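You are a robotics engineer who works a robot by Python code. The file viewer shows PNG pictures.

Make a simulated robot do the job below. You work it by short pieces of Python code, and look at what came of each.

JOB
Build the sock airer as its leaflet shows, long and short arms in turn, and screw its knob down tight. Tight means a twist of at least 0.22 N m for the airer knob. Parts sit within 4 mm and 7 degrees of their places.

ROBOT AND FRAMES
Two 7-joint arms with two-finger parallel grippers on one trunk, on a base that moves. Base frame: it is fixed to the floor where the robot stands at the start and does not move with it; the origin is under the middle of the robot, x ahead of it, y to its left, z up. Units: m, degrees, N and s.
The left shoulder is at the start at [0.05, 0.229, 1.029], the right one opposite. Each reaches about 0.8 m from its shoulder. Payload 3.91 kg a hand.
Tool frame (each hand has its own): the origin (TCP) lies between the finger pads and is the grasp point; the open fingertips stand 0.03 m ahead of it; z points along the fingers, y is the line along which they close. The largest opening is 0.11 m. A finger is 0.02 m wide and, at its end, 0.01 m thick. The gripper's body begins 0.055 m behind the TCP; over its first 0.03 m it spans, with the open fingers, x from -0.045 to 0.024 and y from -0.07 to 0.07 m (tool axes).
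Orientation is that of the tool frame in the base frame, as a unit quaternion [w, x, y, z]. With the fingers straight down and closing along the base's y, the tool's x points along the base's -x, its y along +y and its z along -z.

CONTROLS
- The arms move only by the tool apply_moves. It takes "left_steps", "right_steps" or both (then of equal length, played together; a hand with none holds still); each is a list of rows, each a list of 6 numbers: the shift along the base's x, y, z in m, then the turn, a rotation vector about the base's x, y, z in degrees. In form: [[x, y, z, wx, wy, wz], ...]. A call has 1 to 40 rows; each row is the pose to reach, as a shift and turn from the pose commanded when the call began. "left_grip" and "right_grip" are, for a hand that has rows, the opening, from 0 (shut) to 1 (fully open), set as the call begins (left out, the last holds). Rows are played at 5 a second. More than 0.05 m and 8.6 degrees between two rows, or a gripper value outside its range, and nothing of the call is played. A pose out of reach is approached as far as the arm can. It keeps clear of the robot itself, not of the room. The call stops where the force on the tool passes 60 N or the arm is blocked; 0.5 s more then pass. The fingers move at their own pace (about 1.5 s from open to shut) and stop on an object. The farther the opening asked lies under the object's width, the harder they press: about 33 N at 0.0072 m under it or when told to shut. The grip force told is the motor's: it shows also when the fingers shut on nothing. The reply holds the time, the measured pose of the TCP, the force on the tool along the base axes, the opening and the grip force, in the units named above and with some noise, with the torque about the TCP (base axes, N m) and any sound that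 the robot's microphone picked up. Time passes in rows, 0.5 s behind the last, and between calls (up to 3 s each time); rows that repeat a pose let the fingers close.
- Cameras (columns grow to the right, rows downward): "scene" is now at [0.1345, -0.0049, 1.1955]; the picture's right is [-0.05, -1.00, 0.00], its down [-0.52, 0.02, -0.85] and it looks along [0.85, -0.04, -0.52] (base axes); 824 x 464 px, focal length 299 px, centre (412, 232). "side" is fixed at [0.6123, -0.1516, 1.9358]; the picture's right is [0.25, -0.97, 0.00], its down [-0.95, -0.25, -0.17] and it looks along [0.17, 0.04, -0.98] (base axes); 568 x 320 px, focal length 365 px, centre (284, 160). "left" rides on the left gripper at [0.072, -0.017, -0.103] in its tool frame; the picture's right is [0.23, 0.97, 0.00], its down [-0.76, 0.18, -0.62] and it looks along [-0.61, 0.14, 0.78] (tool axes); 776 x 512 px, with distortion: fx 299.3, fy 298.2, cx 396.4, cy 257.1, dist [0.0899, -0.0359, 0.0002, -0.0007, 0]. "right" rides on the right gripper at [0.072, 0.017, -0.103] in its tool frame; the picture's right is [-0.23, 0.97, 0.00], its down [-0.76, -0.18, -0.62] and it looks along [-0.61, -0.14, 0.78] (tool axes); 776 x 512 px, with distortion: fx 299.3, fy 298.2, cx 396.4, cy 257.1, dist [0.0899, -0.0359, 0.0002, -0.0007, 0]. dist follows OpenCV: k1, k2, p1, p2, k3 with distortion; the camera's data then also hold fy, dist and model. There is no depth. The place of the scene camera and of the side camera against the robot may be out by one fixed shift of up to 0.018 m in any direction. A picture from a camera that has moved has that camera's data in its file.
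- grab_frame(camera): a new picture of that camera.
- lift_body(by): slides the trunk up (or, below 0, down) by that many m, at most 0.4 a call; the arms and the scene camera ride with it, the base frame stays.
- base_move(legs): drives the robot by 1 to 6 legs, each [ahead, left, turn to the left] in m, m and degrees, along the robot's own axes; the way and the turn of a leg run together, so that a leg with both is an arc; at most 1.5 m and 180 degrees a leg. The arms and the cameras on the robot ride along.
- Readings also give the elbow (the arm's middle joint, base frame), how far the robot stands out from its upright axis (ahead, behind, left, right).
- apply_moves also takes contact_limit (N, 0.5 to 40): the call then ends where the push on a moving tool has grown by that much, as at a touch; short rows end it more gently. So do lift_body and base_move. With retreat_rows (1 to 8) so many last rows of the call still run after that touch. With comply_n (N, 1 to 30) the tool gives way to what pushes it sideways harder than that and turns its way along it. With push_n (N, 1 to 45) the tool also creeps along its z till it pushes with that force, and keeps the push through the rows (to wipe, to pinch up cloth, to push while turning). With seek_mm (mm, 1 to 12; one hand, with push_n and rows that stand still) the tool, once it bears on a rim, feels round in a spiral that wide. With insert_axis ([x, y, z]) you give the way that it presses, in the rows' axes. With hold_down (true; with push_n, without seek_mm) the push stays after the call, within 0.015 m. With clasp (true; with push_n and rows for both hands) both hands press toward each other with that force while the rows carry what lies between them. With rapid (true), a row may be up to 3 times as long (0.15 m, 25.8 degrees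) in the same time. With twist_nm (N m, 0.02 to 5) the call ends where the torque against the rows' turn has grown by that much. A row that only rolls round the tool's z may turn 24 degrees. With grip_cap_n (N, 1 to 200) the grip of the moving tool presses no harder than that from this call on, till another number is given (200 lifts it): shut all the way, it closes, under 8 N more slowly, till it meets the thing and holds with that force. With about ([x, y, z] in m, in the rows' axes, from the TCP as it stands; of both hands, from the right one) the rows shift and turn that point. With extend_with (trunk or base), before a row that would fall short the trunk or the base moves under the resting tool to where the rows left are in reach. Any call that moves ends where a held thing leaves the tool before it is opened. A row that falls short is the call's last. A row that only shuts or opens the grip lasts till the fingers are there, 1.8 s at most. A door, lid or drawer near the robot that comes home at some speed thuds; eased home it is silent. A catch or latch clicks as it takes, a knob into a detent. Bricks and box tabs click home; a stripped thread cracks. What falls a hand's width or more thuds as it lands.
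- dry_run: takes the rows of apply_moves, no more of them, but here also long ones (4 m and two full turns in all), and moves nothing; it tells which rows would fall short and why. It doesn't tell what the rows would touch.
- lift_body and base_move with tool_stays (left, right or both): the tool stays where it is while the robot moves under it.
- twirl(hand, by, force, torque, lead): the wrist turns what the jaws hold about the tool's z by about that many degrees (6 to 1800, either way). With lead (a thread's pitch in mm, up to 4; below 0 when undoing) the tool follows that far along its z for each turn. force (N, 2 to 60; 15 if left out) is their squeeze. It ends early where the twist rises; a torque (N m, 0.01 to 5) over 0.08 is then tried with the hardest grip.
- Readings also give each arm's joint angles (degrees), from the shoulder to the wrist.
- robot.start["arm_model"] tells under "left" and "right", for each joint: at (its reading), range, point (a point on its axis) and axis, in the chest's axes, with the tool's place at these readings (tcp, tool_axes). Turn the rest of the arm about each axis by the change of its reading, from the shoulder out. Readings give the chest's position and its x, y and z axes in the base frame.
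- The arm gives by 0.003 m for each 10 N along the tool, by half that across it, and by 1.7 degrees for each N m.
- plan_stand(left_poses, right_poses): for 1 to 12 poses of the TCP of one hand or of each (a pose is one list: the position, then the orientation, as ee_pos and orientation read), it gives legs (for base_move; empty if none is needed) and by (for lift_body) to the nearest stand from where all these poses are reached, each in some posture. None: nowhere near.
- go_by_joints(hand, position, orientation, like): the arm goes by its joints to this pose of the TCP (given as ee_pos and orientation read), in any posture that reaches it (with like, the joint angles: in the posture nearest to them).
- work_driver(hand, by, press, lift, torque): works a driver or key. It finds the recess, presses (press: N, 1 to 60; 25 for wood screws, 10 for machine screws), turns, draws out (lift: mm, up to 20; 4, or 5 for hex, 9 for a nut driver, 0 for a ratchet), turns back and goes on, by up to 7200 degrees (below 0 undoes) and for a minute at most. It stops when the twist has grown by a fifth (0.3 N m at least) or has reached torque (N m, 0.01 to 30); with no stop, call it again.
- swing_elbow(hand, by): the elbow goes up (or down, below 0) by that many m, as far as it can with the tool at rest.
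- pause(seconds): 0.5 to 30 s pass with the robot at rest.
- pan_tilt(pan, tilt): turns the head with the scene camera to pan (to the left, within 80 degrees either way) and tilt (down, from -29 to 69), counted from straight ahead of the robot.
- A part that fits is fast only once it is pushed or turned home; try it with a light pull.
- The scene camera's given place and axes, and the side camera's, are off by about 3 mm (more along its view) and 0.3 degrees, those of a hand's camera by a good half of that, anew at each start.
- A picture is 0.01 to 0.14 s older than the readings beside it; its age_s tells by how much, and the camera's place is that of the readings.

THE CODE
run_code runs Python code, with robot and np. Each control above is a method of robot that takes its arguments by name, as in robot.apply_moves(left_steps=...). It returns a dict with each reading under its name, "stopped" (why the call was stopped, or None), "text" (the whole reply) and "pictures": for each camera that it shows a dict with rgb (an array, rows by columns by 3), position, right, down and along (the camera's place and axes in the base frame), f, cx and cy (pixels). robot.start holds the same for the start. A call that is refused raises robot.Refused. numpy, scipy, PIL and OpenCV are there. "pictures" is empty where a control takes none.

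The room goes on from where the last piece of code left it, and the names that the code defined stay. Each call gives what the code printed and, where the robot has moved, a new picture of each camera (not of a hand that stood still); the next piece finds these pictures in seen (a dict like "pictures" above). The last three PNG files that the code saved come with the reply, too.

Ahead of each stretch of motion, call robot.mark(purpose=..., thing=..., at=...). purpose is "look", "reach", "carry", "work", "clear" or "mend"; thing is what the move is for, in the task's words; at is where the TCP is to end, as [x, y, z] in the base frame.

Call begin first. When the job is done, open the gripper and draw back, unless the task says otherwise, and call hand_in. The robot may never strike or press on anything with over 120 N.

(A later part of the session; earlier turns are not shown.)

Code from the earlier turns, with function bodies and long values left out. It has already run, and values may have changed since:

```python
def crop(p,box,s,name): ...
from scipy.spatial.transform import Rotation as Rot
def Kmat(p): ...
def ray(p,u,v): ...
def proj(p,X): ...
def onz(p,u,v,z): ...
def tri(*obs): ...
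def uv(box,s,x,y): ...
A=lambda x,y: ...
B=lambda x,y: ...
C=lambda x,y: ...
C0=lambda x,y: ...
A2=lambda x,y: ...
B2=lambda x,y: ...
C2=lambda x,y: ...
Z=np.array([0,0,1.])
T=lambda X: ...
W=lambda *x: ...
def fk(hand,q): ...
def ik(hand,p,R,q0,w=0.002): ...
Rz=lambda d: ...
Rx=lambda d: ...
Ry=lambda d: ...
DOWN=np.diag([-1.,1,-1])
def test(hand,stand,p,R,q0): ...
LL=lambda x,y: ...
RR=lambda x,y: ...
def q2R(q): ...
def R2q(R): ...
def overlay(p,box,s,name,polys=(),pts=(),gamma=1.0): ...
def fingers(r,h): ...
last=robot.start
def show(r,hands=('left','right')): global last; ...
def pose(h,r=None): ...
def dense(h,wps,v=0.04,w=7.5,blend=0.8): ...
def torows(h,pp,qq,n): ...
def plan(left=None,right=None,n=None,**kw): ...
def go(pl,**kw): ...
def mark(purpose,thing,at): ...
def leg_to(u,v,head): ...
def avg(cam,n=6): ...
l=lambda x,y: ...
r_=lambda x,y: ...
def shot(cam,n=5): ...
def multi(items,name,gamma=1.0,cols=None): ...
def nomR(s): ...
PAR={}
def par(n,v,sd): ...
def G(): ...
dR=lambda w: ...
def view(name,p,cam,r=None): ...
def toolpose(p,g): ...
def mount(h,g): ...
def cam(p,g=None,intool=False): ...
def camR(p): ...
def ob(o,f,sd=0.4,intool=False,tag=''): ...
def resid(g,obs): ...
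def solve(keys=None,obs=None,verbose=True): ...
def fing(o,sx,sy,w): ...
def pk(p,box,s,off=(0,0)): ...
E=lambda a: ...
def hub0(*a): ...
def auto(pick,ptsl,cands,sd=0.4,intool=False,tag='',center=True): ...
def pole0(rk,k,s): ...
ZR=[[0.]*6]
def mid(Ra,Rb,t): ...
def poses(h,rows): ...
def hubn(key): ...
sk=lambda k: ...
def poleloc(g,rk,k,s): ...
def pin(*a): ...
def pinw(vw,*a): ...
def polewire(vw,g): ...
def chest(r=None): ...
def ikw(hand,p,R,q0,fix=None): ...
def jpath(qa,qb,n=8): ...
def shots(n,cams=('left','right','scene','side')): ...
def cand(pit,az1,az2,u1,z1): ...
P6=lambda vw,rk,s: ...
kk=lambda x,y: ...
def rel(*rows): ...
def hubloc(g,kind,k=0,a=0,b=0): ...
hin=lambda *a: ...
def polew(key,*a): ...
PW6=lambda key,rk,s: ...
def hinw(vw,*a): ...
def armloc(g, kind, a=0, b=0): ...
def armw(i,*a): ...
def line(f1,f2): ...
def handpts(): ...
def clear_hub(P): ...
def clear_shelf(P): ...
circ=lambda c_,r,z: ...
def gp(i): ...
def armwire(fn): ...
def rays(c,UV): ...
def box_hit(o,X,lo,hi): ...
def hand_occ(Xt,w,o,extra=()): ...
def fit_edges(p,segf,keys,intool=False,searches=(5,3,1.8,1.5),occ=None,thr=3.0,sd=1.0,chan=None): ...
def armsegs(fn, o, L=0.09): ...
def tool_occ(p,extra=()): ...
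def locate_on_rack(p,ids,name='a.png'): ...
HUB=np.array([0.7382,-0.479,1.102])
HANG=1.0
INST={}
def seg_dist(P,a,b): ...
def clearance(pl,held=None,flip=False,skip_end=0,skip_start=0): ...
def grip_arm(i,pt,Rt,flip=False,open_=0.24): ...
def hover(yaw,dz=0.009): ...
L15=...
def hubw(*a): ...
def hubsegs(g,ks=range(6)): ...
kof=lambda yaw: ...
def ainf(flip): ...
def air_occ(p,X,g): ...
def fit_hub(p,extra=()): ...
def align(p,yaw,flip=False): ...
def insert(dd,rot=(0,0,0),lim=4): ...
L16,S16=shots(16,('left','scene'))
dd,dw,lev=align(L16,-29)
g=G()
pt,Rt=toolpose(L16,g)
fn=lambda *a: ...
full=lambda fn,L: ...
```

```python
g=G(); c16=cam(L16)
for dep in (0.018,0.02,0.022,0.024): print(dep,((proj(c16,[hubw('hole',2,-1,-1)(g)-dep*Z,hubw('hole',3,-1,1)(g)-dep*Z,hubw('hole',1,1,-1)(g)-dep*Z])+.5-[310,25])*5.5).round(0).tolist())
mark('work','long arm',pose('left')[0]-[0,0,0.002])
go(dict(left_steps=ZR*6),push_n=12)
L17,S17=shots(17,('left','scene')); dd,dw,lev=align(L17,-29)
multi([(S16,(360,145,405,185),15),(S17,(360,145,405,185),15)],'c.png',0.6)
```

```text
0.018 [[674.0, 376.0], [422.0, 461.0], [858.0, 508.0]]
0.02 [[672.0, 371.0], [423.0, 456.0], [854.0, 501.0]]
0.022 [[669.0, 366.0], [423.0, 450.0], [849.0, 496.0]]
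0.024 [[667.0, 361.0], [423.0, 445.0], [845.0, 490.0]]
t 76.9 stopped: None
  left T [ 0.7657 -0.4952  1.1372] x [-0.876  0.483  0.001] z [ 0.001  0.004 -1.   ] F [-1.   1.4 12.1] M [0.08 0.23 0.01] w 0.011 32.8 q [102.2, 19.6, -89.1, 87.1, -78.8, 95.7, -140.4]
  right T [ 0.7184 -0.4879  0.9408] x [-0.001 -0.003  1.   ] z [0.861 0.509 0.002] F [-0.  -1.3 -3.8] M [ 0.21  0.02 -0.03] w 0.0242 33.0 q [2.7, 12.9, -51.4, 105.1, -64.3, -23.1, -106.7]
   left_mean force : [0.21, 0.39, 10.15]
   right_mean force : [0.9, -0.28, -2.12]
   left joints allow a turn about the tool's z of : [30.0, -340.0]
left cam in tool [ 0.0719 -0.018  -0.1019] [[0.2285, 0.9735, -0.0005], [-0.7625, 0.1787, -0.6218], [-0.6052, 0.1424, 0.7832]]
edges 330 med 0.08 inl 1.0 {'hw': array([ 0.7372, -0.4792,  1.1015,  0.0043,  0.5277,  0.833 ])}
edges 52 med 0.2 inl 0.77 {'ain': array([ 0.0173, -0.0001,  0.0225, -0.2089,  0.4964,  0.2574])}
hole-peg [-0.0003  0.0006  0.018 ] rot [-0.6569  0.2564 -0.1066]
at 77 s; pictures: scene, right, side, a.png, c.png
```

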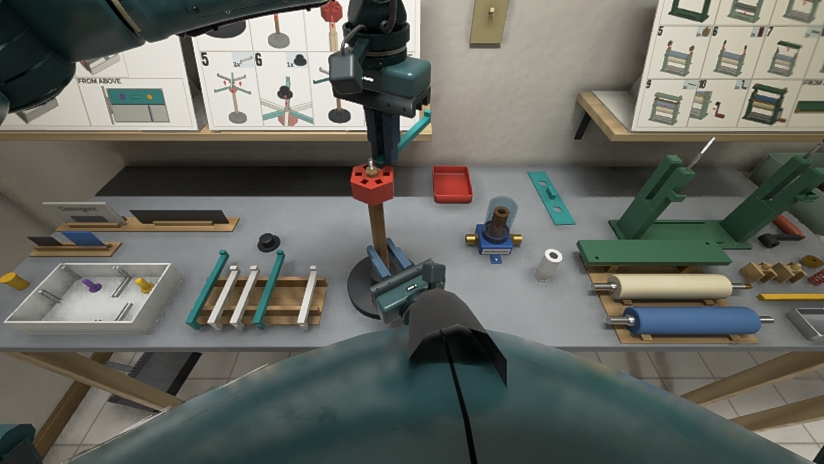

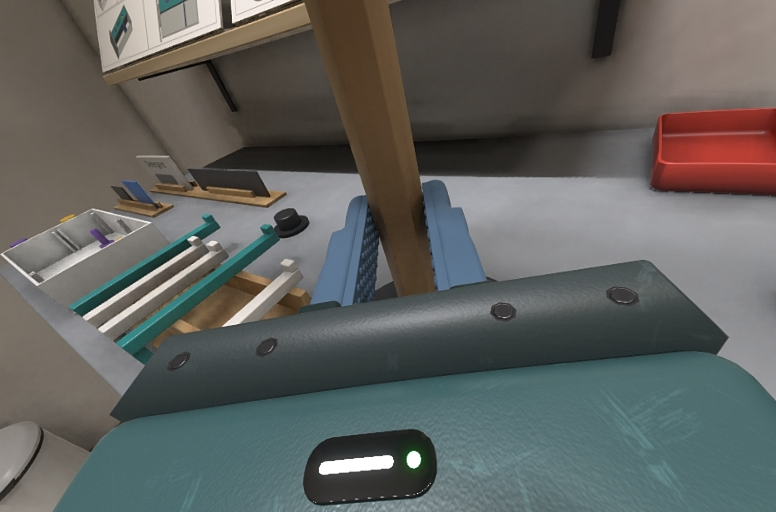

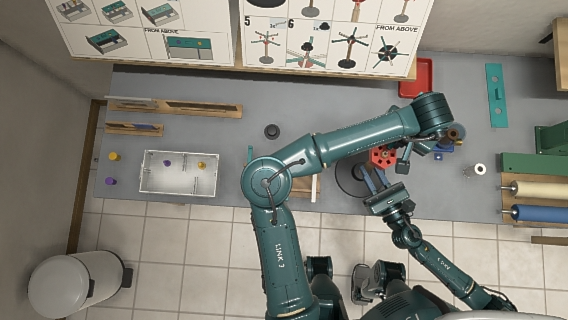

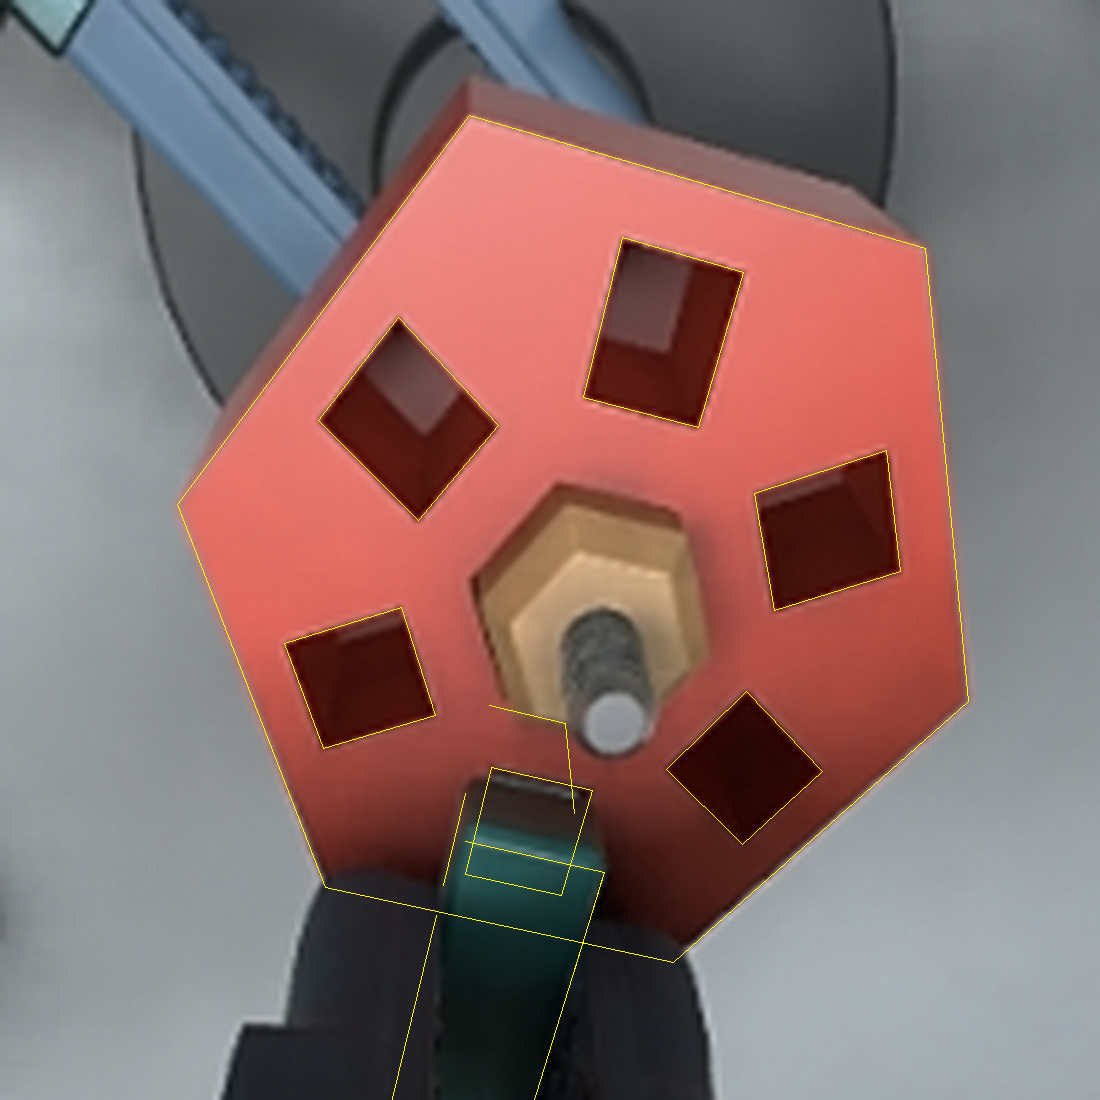

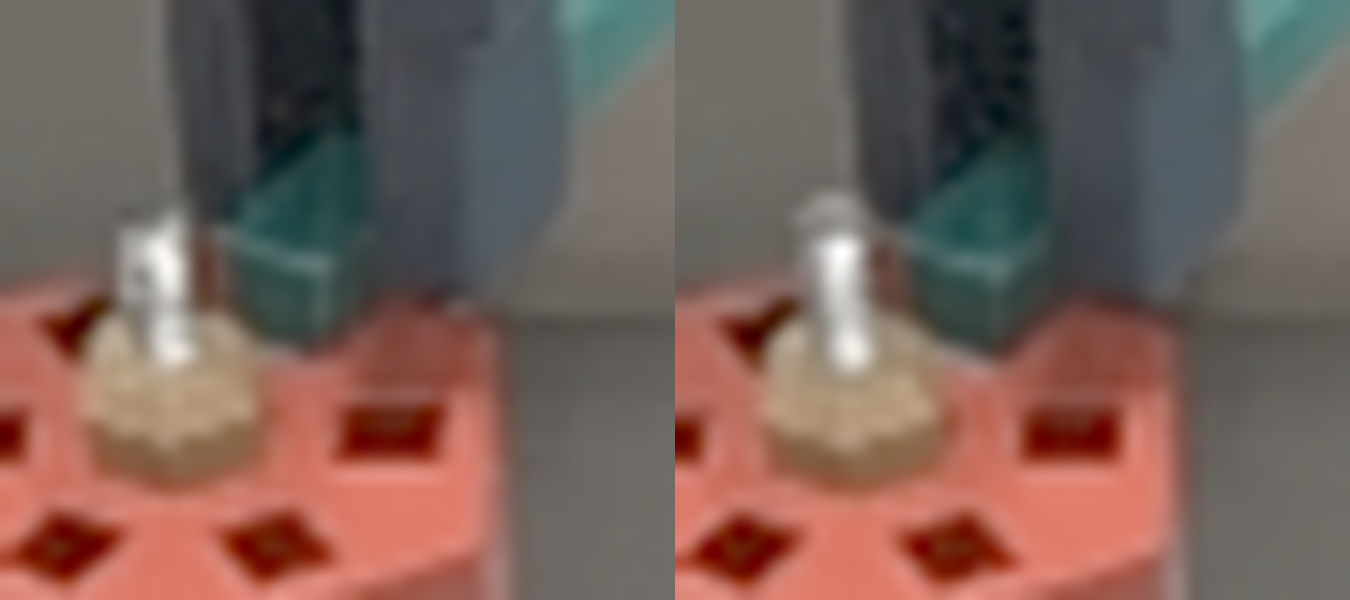

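```python
HUB=np.array([0.7372,-0.4785,1.1017])
def leave_to(i,flip=False,via=None,thing='long arm'):
    p0,R0_=pose('left'); y0=CURYAW; y1=180 if flip else 0; Y=lambda t:Rz(y0+(y1-y0)*t)@DOWN
    wps=[(p0+[0,0,0.04],R0_,0.018)]+[(p,Y(t)) for p,t in via]+[(gp(i)+[0,0.003,0.075],Y(1)),(gp(i)+[0,0,0.028],Y(1),0.02)]
    pl=plan(left=wps,w=8.2); cl=clearance(pl,skip_start=4); d=robot.dry_run(**pl); print(d['text'])
    assert cl>0.004 and 'every row' in d['text']
    mark('reach',thing,gp(i)); go(pl)
mark('clear','long arm',pose('left')[0]+[0,0,0.04])
go(dict(left_steps=rel([0,0,0.004])))
go(dict(left_steps=ZR),left_grip=0.22)
INST[-29]=0.154; CURYAW=-29
leave_to(3,via=[([0.715,-0.38,1.175],0.5),([0.675,-0.29,1.09],0.8)])
L18,S18=shots(18,('left','scene')); pt,Rt=locate_on_rack(L18,[0,1,2,3,5]); print(gp(3)-pt)
multi([(S18,(340,100,445,210),10)],'b.png',0.7)
```

```text
t 77.5 stopped: None
  left T [ 0.7657 -0.495   1.1374] x [-0.876  0.483  0.003] z [ 0.     0.006 -1.   ] F [-0.6  0.4  1.7] M [ 0.09  0.04 -0.01] w 0.011 32.9 q [102.3, 19.6, -89.1, 87.2, -78.8, 95.9, -140.4]
  right T [ 0.7185 -0.4878  0.9409] x [ 0.    -0.001  1.   ] z [0.862 0.508 0.   ] F [ 0.2 -0.6 -1.6] M [ 0.17  0.04 -0.04] w 0.0242 33.3 q [2.8, 13.0, -51.5, 105.3, -64.0, -23.2, -106.9]
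   left joints allow a turn about the tool's z of : [30.0, -340.0]
t 78.1 stopped: None
  left T [ 0.7655 -0.4951  1.1341] x [-0.876  0.483  0.003] z [ 0.     0.006 -1.   ] F [0.1 1.  0.2] M [ 0.02 -0.02 -0.03] w 0.0247 0.0 q [102.1, 19.6, -89.3, 87.3, -79.0, 95.7, -140.3]
  right T [ 0.7186 -0.4875  0.941 ] x [-0.     0.001  1.   ] z [ 0.86   0.511 -0.001] F [ 0.3  1.1 -0.7] M [0.07 0.03 0.01] w 0.0242 32.9 q [3.0, 13.1, -51.8, 105.3, -63.5, -23.4, -107.4]
   left_mean force : [0.01, 0.43, 0.84]
   right_mean force : [0.19, 0.34, -1.81]
   left joints allow a turn about the tool's z of : [30.0, -340.0]
rows 18 clear hub,pole,arms,right,shelf,chest [0.042 0.017 0.025 0.105 0.13  0.072] at [ 4  4  4 17  4 15]
every row is in reach
t 82.0 stopped: None
  left T [ 0.6526 -0.2625  0.9151] x [-1.     0.004  0.   ] z [-0.    -0.004 -1.   ] F [-0.1 -0.3 -0.4] M [ 0.01 -0.02 -0.03] w 0.0247 0.1 q [79.7, 67.3, -103.7, 121.2, -105.8, 72.2, -123.3]
  right T [ 0.7186 -0.4876  0.9409] x [0.001 0.002 1.   ] z [ 0.86   0.51  -0.002] F [0.5 1.6 0.2] M [0.05 0.07 0.02] w 0.0242 33.2 q [3.0, 13.1, -51.7, 105.3, -63.6, -23.4, -107.3]
   left joints allow a turn about the tool's z of : [50.0, -290.0]
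left cam in tool [ 0.0726 -0.0163 -0.1031] [[0.2246, 0.9745, 0.0024], [-0.7618, 0.1771, -0.6232], [-0.6077, 0.1381, 0.7821]]
edges 328 med 0.14 inl 0.98 {'v_L18': array([ 0.0003,  0.0014, -0.0011,  0.122 ,  0.0274,  0.0484])}
tool [ 0.6529 -0.261   0.9143] [-0.1653  0.0036 -0.2552]
[-0.0009 -0.0008 -0.0288]
at 82 s; pictures: scene, right, left, side, a.png, b.png
```

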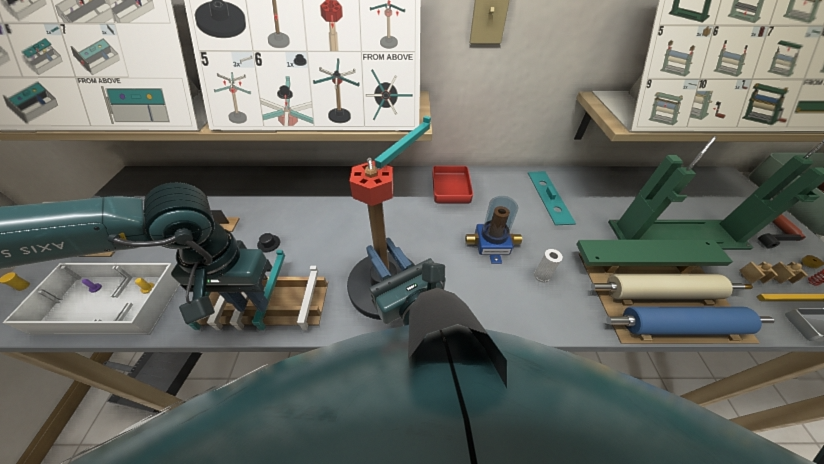

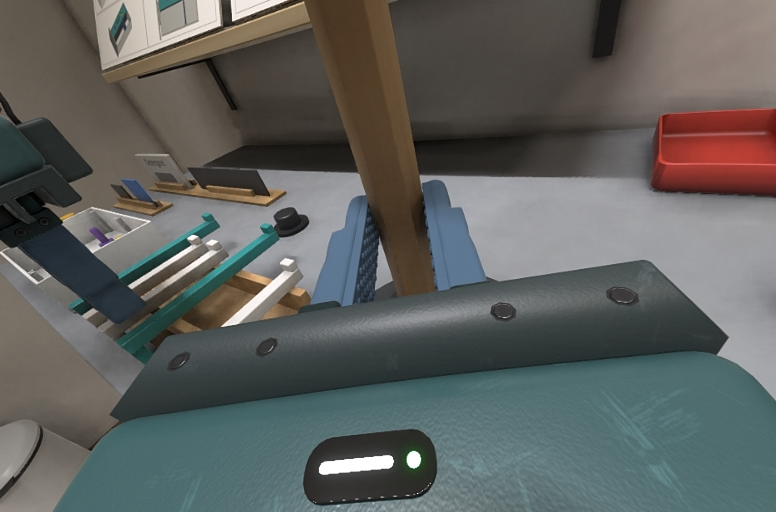

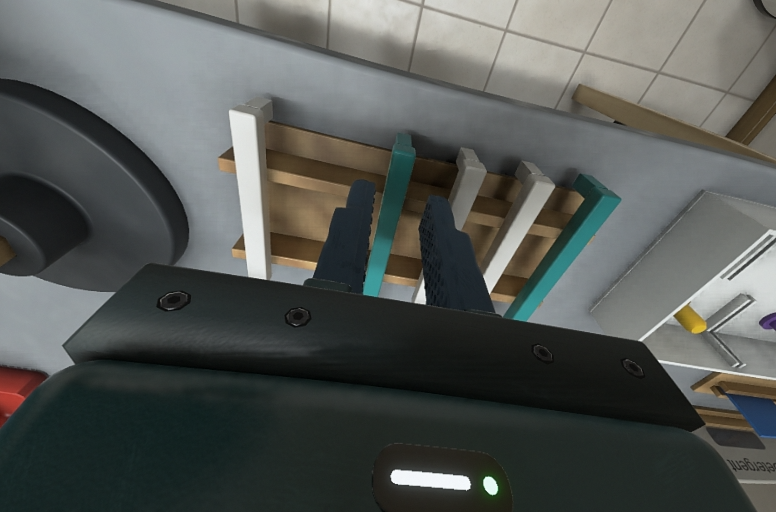

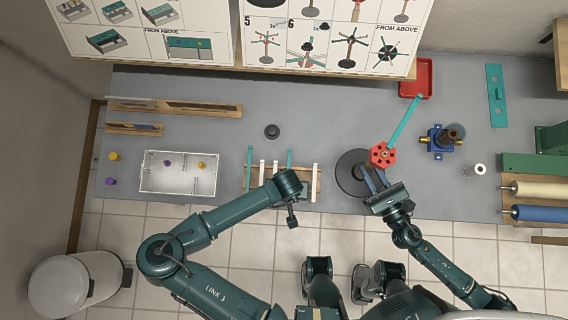

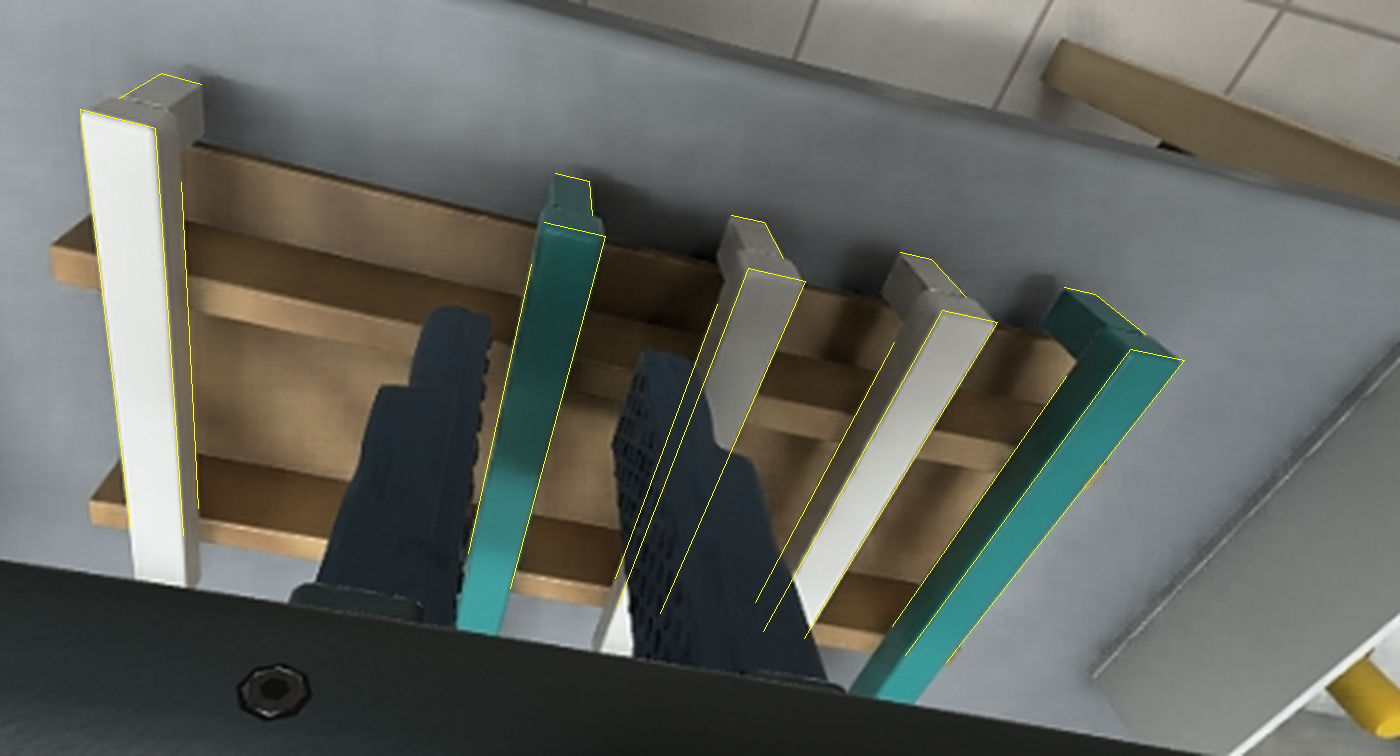

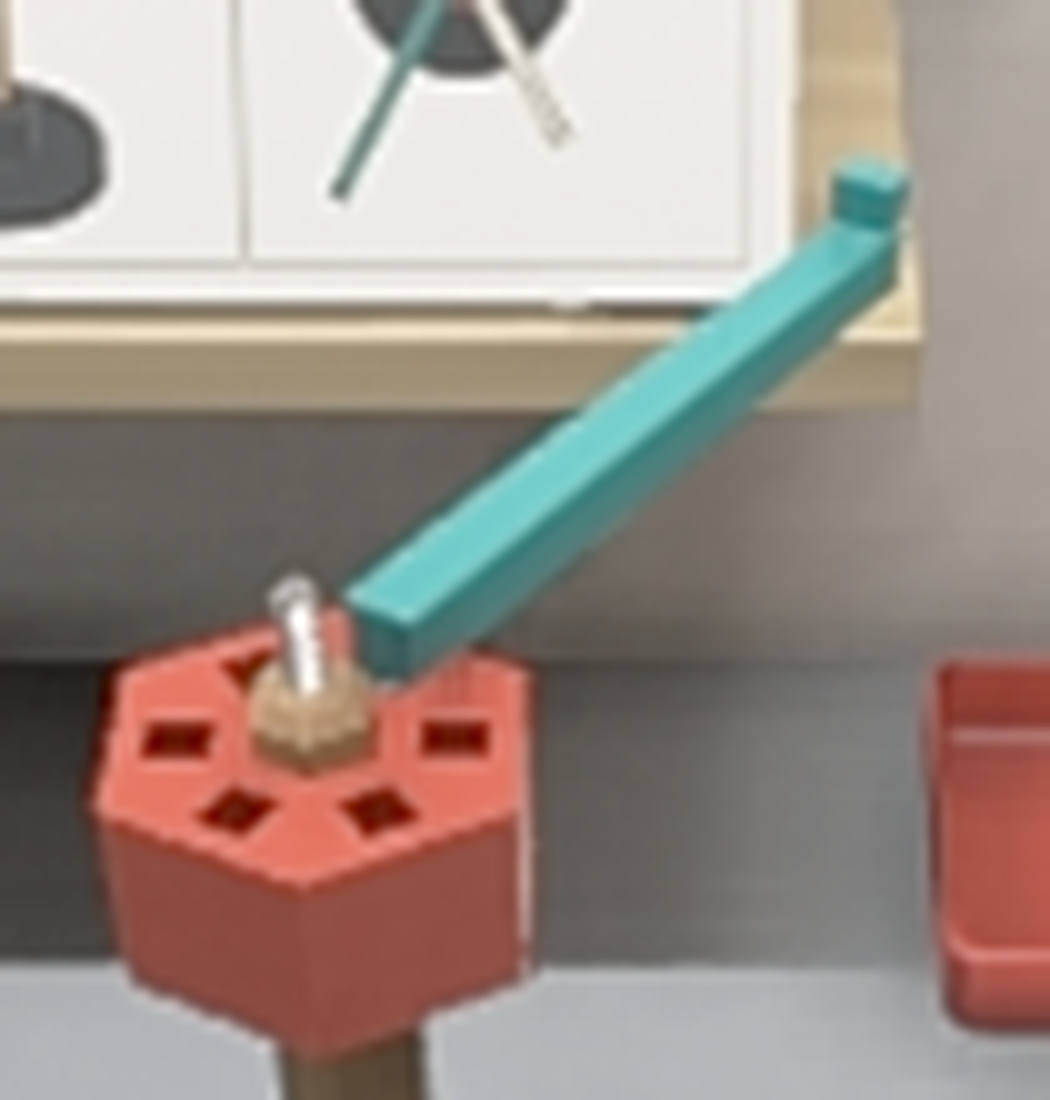

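```python
def grip_arm(i,pt,Rt,flip=False):
    p0,R0_=pose('left'); tgt=gp(i); tgt[2]=0.8847; Rw=Rz(180 if flip else 0)@DOWN
    mark('reach','long arm' if i in(0,3,4) else 'short arm',tgt)
    go(plan(left=[(p0+tgt-pt,Rw@Rt.T@R0_,0.009)],blend=0.5))
    go(dict(left_steps=ZR),left_grip=0)
    assert 0.008<last['left_width']<0.014
def carry(wps,L,ya,flip=False):
    pl=plan(left=wps,w=8.2); cl=clearance(pl,L,flip); d=robot.dry_run(**pl); print(d['text'])
    assert cl>0.003 and 'every row' in d['text']
    mark('carry','long arm' if L>0.13 else 'short arm',hover(ya,-0.02)); go(pl)
grip_arm(3,pt,Rt)
p0,R0_=pose('left'); ya=91; Rw=Rz(ya)@DOWN
carry([(p0+[0,0,0.03],R0_,0.012),(p0+[0.005,-0.01,0.075],Rz(4)@DOWN,0.03),([0.705,-0.37,1.175],Rz(72)@DOWN),(hover(ya,0.035)+[-0.003,0.008,0],Rw,0.03),(hover(ya),Rw,0.014)],0.154,ya)
L19,=shots(19,('left',)); dd,dw,lev=align(L19,ya)
```

```text
t 83.5 stopped: None
  left T [ 0.6524 -0.2615  0.8848] x [-1.    -0.004 -0.   ] z [ 0.     0.002 -1.   ] F [-0.2 -0.5  0.5] M [0.02 0.04 0.  ] w 0.0247 0.1 q [76.1, 65.1, -105.1, 118.5, -109.5, 69.1, -121.7]
  right T [ 0.7186 -0.4876  0.9409] x [0.001 0.002 1.   ] z [ 0.86   0.51  -0.002] F [0.1 1.2 0.3] M [ 0.09  0.06 -0.02] w 0.0242 32.4 q [3.0, 13.1, -51.7, 105.3, -63.5, -23.4, -107.3]
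   left joints allow a turn about the tool's z of : [50.0, -300.0]
t 84.3 stopped: None
  left T [ 0.6524 -0.2615  0.8847] x [-1.    -0.004 -0.   ] z [ 0.     0.002 -1.   ] F [ 1.   0.6 -0.5] M [-0.04  0.03  0.01] w 0.0106 32.9 q [76.0, 65.1, -105.1, 118.5, -109.5, 69.1, -121.7]
  right T [ 0.7186 -0.4876  0.9409] x [0.001 0.003 1.   ] z [ 0.861  0.509 -0.002] F [-0.7  1.2 -0.4] M [0.08 0.03 0.01] w 0.0242 33.1 q [3.0, 13.1, -51.7, 105.3, -63.6, -23.4, -107.3]
   left_mean force : [-0.05, 0.23, -0.2]
   right_mean force : [-0.42, 0.52, -0.18]
   left joints allow a turn about the tool's z of : [50.0, -300.0]
rows 21 clear hub,pole,arms,right,shelf,chest [0.009 0.009 0.02  0.101 0.135 0.072] at [20 20 20  4 20  0]
every row is in reach
t 88.7 stopped: None
  left T [ 0.7366 -0.4467  1.1667] x [ 0.014 -1.    -0.002] z [-0.001  0.002 -1.   ] F [0.2 0.3 0. ] M [-0.   -0.01  0.02] w 0.0106 32.7 q [107.8, 29.6, -89.7, 97.5, -73.4, 97.0, -20.0]
  right T [ 0.7186 -0.4876  0.9409] x [0.001 0.    1.   ] z [ 0.862  0.507 -0.001] F [ 0.3  0.3 -0.3] M [0.   0.02 0.01] w 0.0242 33.4 q [3.0, 13.1, -51.8, 105.4, -63.3, -23.5, -107.5]
   left joints allow a turn about the tool's z of : [150.0, -220.0]
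left cam in tool [ 0.0732 -0.016  -0.1027] [[0.2262, 0.9741, 0.0002], [-0.7611, 0.1768, -0.6241], [-0.6079, 0.141, 0.7814]]
edges 284 med 0.09 inl 1.0 {'hw': array([ 0.7381, -0.4785,  1.1019,  0.0157,  0.5775,  0.9147])}
edges 60 med 0.28 inl 0.85 {'ain': array([ 0.0181,  0.0001,  0.0222, -0.196 ,  0.9644,  0.0368])}
hole-peg [ 0.0016  0.0017 -0.0116] rot [0.8284 0.3113 0.1509]
at 89 s; pictures: scene, right, left, side, a.png
```

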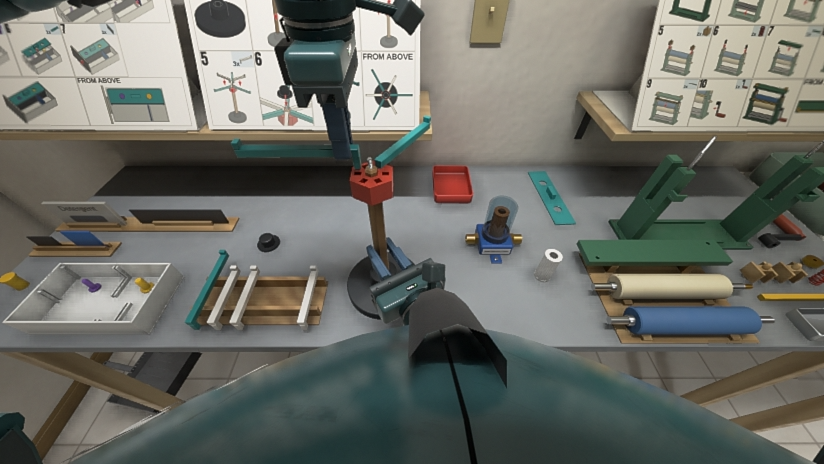

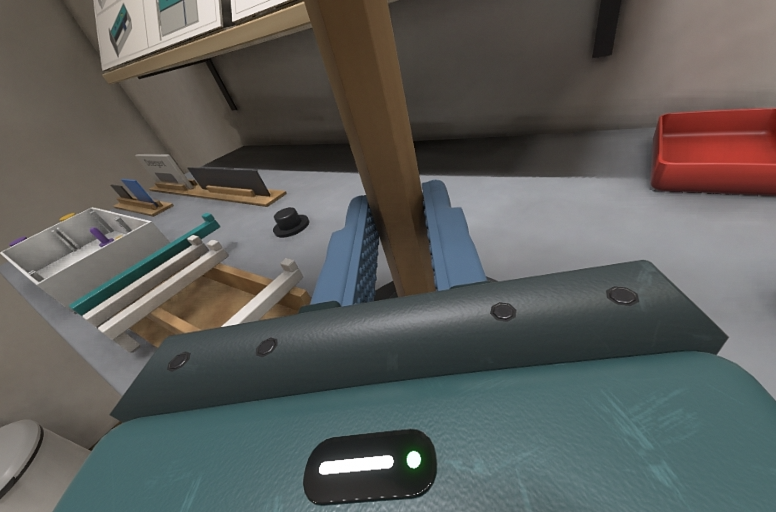

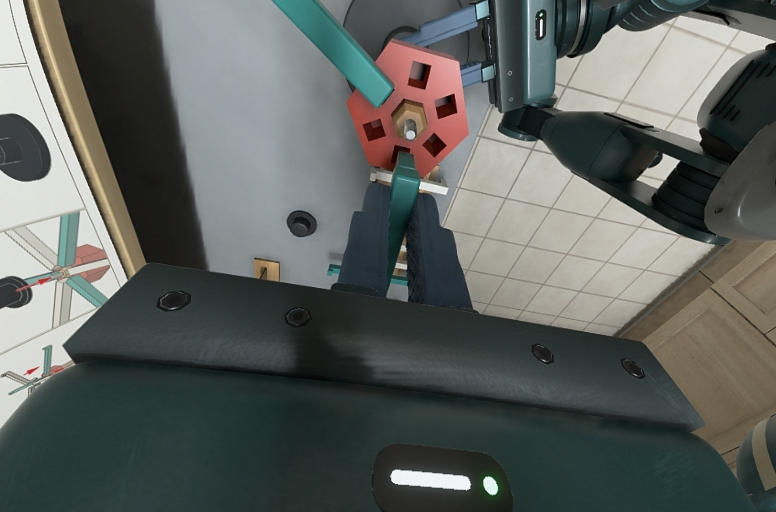

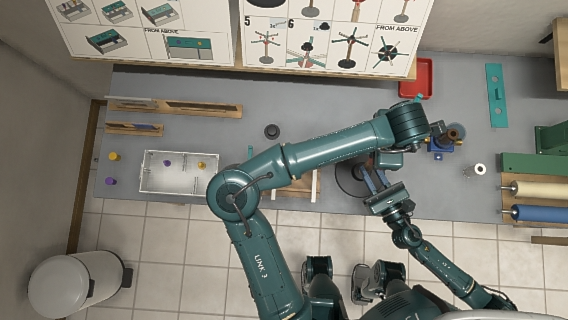

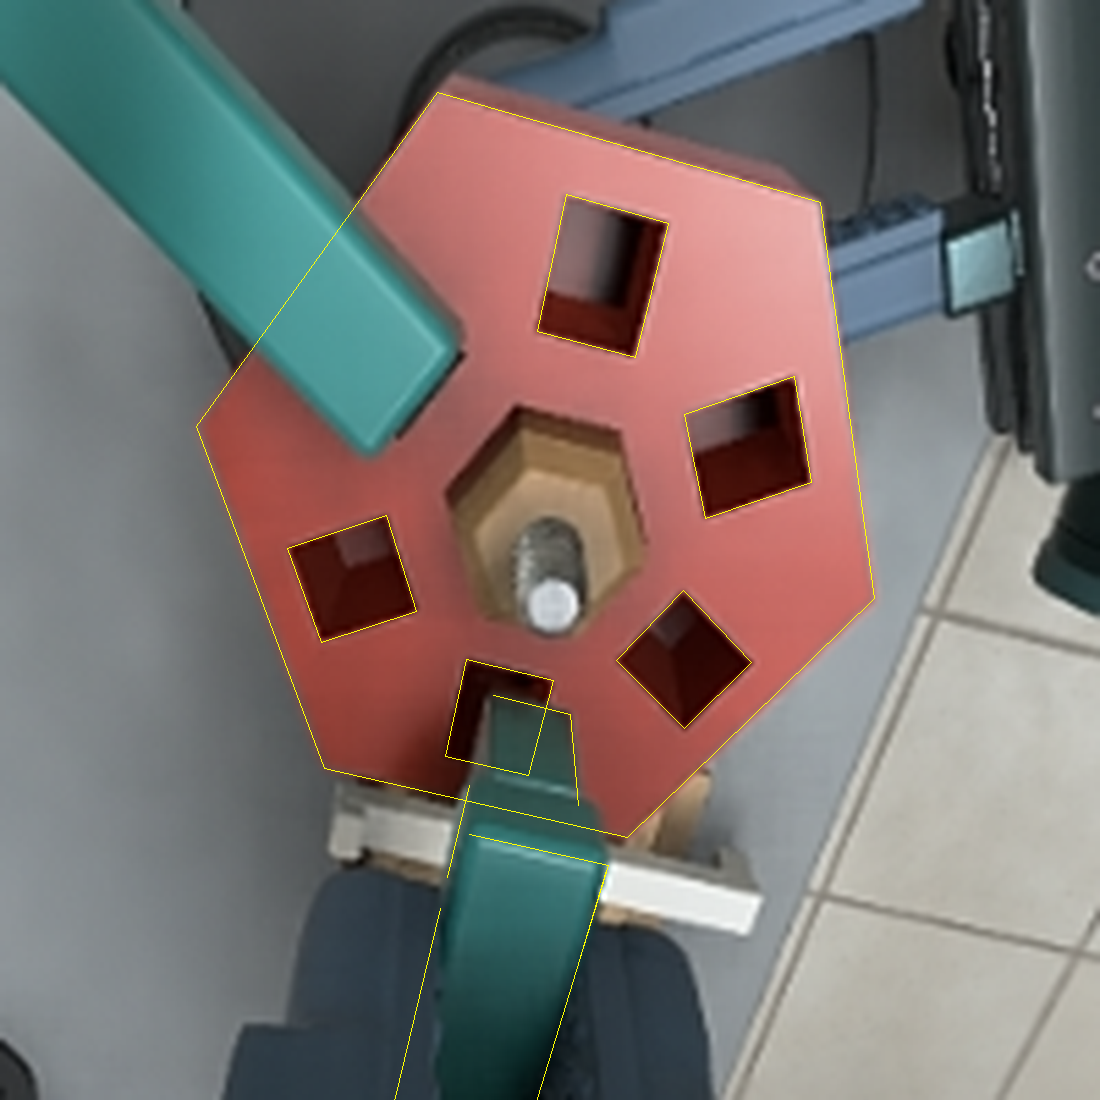

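```python
S19,=shots(19,('scene',)); g=G(); pt,Rt=toolpose(L19,g); fn=lambda *a:pt+Rt@ainf(False)(g)(*a)
overlay(cam(S19),(325,135,395,190),16,'b.png',[np.array(s) for s in hubsegs(g)]+full(fn,0.154)+[np.array([fn('pt',0,1),fn('pb',0,1),fn('pb',1,1),fn('pt',1,1)])],gamma=0.6)
insert(dd,lim=6)
L20,S20=shots(20,('left','scene')); dd,dw,lev=align(L20,ya)
multi([(S20,(325,150,395,205),16)],'c.png',0.6)
```

```text
t 92.0 stopped: stopped in row 13 (left hand): the force on the tool changed by as much as was asked; the commanded pose now lies on the row's line, as far along as the tool got
  left T [ 0.7383 -0.4451  1.1356] x [ 0.02  -1.    -0.002] z [-0.001  0.002 -1.   ] F [-0.4  0.5  1.4] M [-0.    0.04 -0.02] w 0.0106 33.1 q [104.7, 30.3, -91.3, 99.1, -76.4, 94.2, -19.3]
  right T [ 0.7187 -0.4878  0.9409] x [ 0.003 -0.002  1.   ] z [ 0.859  0.512 -0.002] F [ 0.  -0.3  0.4] M [ 0.09  0.09 -0.01] w 0.0242 33.2 q [3.0, 13.1, -51.7, 105.4, -63.2, -23.5, -107.4]
   left joints allow a turn about the tool's z of : [150.0, -220.0]
   stopped in row 13 (left hand) : the force on the tool changed by as much as was asked; the commanded pose now lies on the row's line, as far along as the tool got
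went 0.031100000000000128 of 0.03197778995600123
left cam in tool [ 0.0719 -0.0164 -0.102 ] [[0.2265, 0.974, 0.0014], [-0.7609, 0.1778, -0.624], [-0.6081, 0.1402, 0.7814]]
edges 272 med 0.08 inl 1.0 {'hw': array([ 0.7378, -0.4778,  1.1013, -0.0326,  0.4668, -1.6992])}
edges 46 med 0.15 inl 0.87 {'ain': array([ 0.018 , -0.    ,  0.0224,  0.1859, -0.0479,  0.0716])}
hole-peg [-0.0001 -0.0006  0.0194] rot [-0.2427  0.6067 -2.7527]
at 92 s; pictures: scene, right, left, side, b.png, a.png, c.png
```

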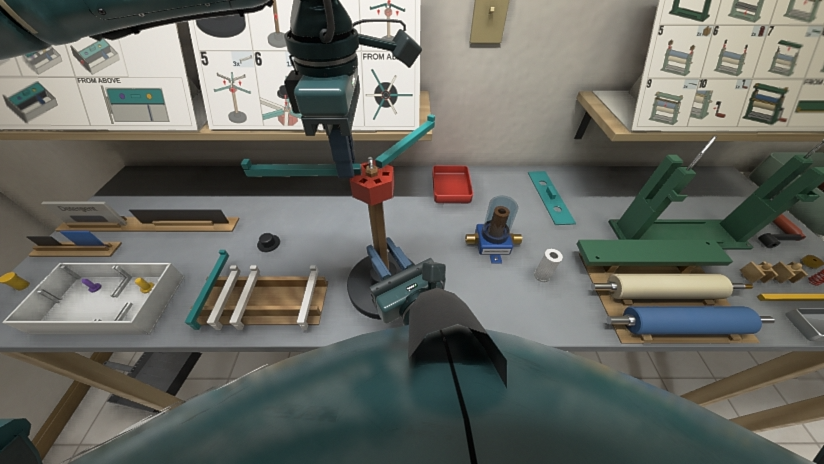

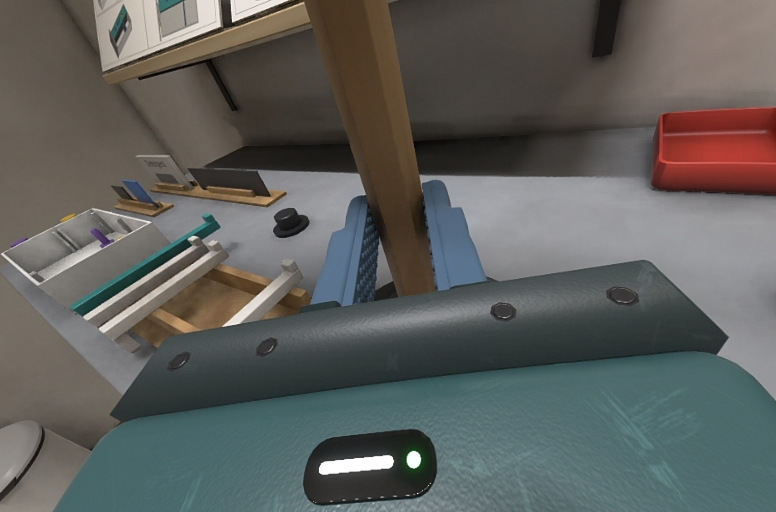

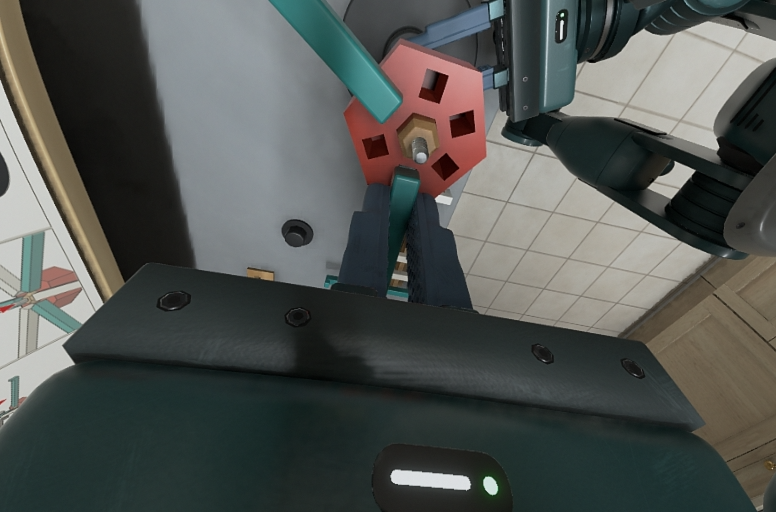

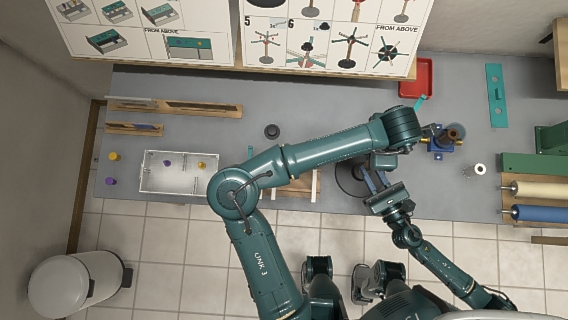

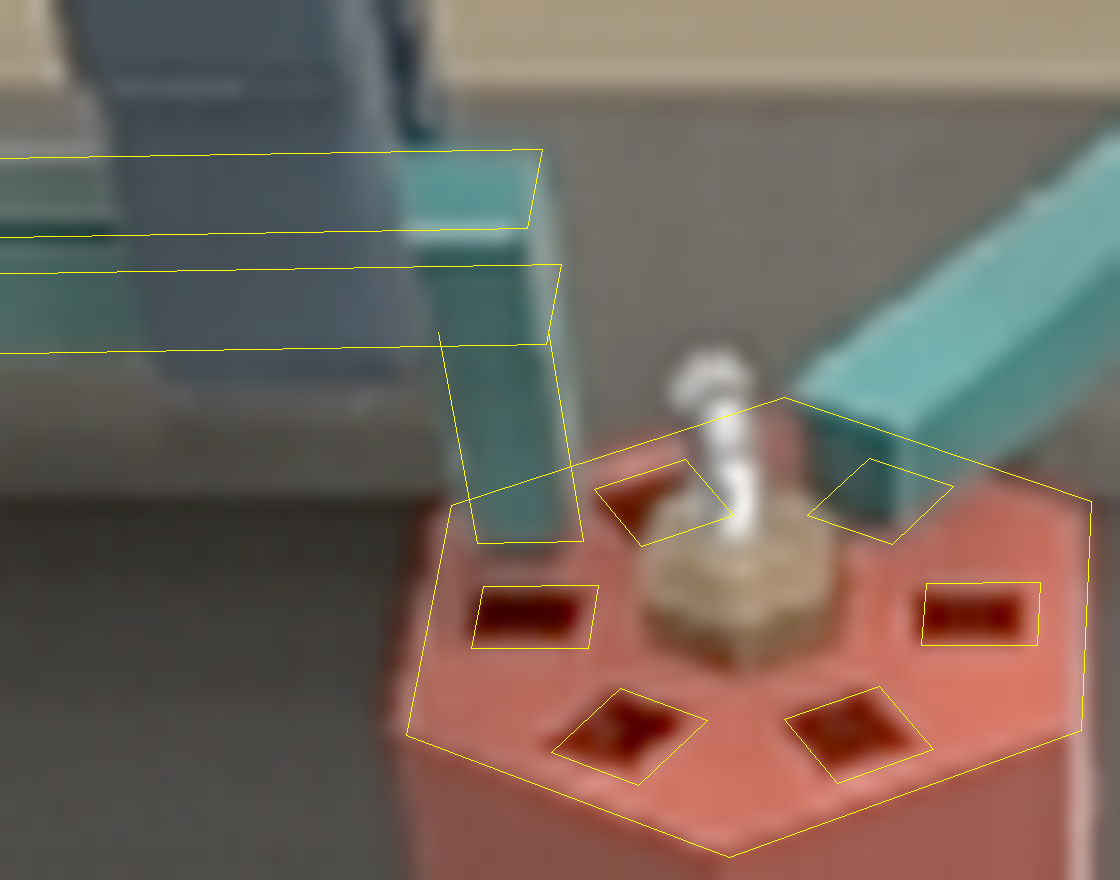

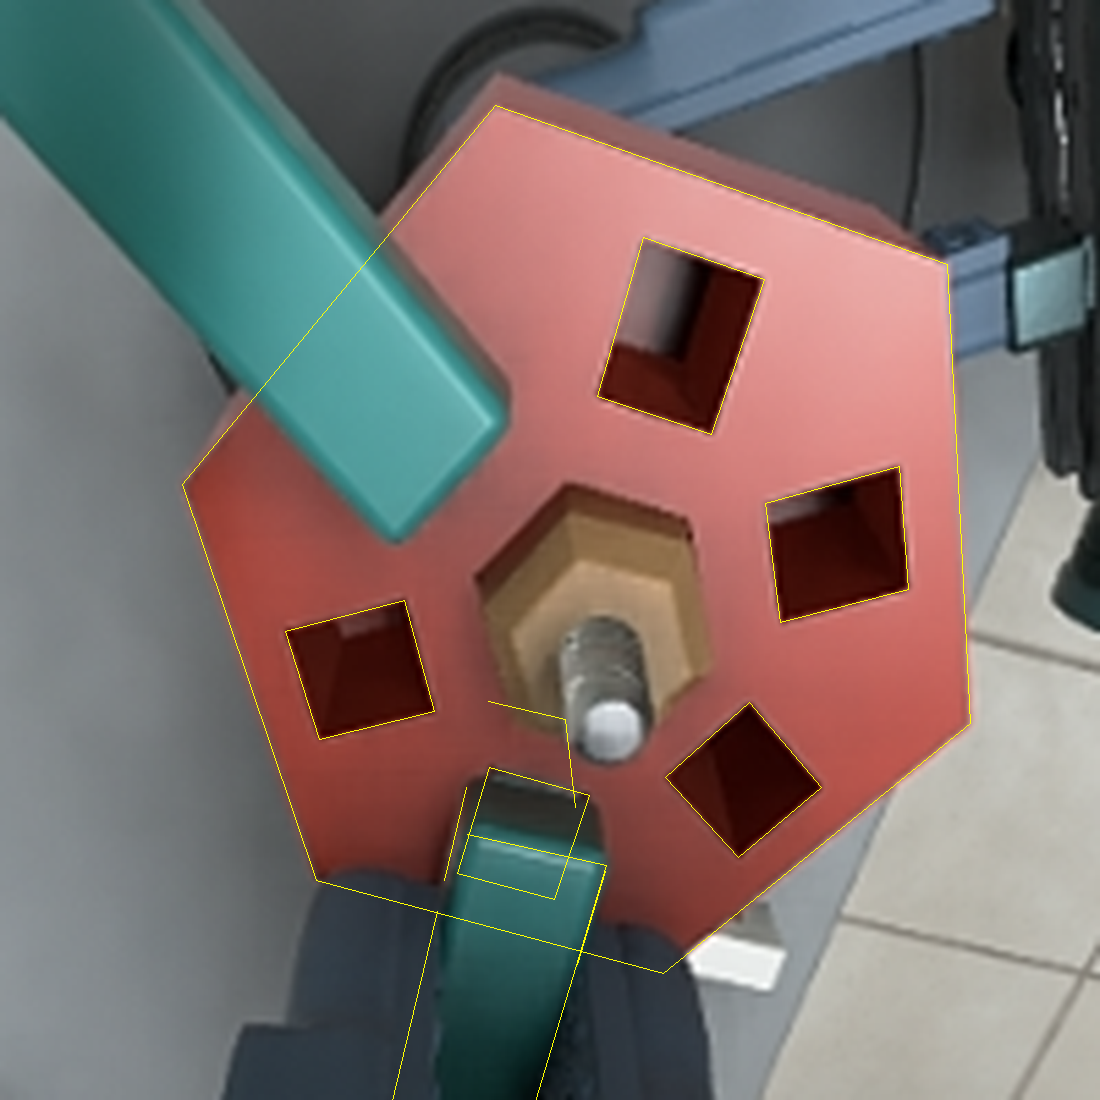

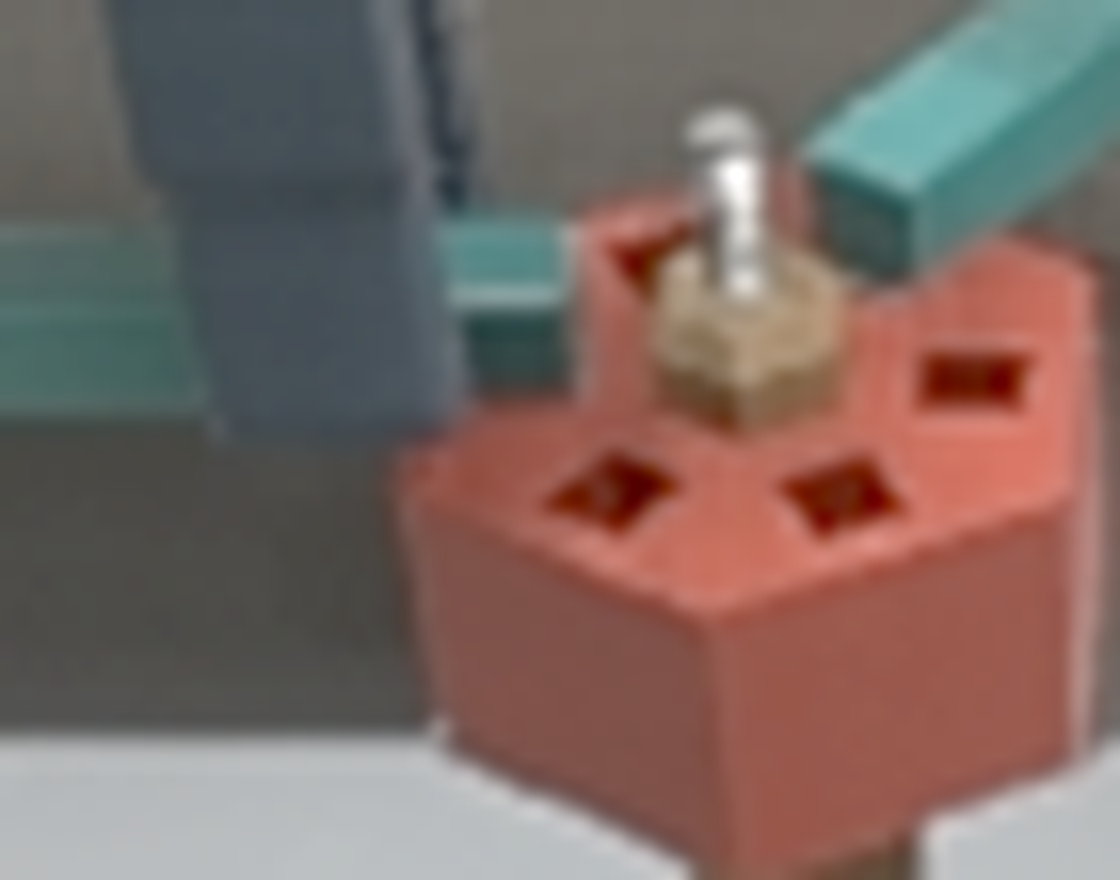

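```python
def square(dw,lev,thing):
    if abs(dw[2])>1.3:
        a=dw[2]*0.9; s=lev-Rz(a)@lev
        mark('work',thing,pose('left')[0]+s); go(dict(left_steps=rel([s[0],s[1],0,0,0,a])))
def release(thing):
    mark('clear',thing,pose('left')[0]+[0,0,0.04]); go(dict(left_steps=ZR),left_grip=0.22)
HUB=G()['hw'][:3].copy(); HANG=-1.7
square(dw,lev,'long arm'); release('long arm')
INST={-31.7:0.154,88.3:0.154}; CURYAW=88.5
leave_to(0,True,via=[([0.715,-0.33,1.18],0.3),([0.675,-0.19,1.13],0.65)])
L21,S21=shots(21,('left','scene')); pt,Rt=locate_on_rack(L21,[0,1,2,5]); print(gp(0)-pt)
multi([(S21,(230,100,445,210),6)],'b.png',0.7)
```

```text
t 92.4 stopped: None
  left T [ 0.7396 -0.4459  1.1362] x [-0.023 -1.     0.001] z [-0.002 -0.001 -1.   ] F [-0.2  0.   1.9] M [-0.03  0.05 -0.05] w 0.0106 33.3 q [104.5, 30.2, -91.1, 98.9, -76.5, 94.3, -22.0]
  right T [ 0.7186 -0.4877  0.9409] x [ 0.002 -0.001  1.   ] z [ 0.861  0.508 -0.001] F [ 1.1 -0.3 -0.4] M [ 0.05  0.07 -0.04] w 0.0242 33.6 q [3.0, 13.1, -51.7, 105.4, -63.3, -23.5, -107.4]
   left joints allow a turn about the tool's z of : [150.0, -200.0]
t 92.9 stopped: None
  left T [ 0.7393 -0.4456  1.134 ] x [-0.027 -1.     0.   ] z [ 0.  0. -1.] F [ 0.2 -0.4  0. ] M [-0.04 -0.04 -0.03] w 0.0247 0.3 q [104.4, 30.3, -91.1, 99.0, -76.6, 94.2, -22.1]
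  right T [ 0.7186 -0.4876  0.9409] x [0.003 0.    1.   ] z [ 0.86   0.51  -0.003] F [-0.1  1.4 -0.7] M [ 0.02  0.03 -0.01] w 0.0242 33.3 q [3.0, 13.1, -51.7, 105.4, -63.3, -23.4, -107.4]
   left_mean force : [-0.51, 0.06, 0.47]
   right_mean force : [-0.01, 0.39, 0.27]
   left joints allow a turn about the tool's z of : [150.0, -200.0]
rows 20 clear hub,pole,arms,right,shelf,chest [0.052 0.057 0.024 0.149 0.138 0.125] at [ 4  4  7  4  4 11]
every row is in reach
t 97.2 stopped: None
  left T [ 0.6513 -0.1447  0.9119] x [ 1.    -0.004 -0.002] z [-0.002 -0.002 -1.   ] F [0.  0.  0.7] M [ 0.02 -0.05  0.03] w 0.0247 0.1 q [89.3, 81.4, -113.9, 113.2, -100.2, 67.8, 34.0]
  right T [ 0.7185 -0.4877  0.9409] x [0.001 0.    1.   ] z [ 0.861  0.509 -0.001] F [0.  0.6 0.7] M [0.04 0.05 0.01] w 0.0242 32.7 q [3.0, 13.1, -51.7, 105.4, -63.4, -23.4, -107.4]
   left joints allow a turn about the tool's z of : [200.0, -130.0]
left cam in tool [ 0.0732 -0.017  -0.104 ] [[0.2293, 0.9733, 0.0034], [-0.7602, 0.1813, -0.6239], [-0.6079, 0.1405, 0.7815]]
edges 219 med 0.16 inl 0.95 {'v_L21': array([-0.0011, -0.0003, -0.0005,  0.1074, -0.0023,  0.0419])}
tool [ 0.6504 -0.1449  0.9121] [  0.3173  -0.1367 179.8788]
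[ 0.0015  0.0001 -0.0266]
at 97 s; pictures: scene, right, left, side, a.png, b.png
```

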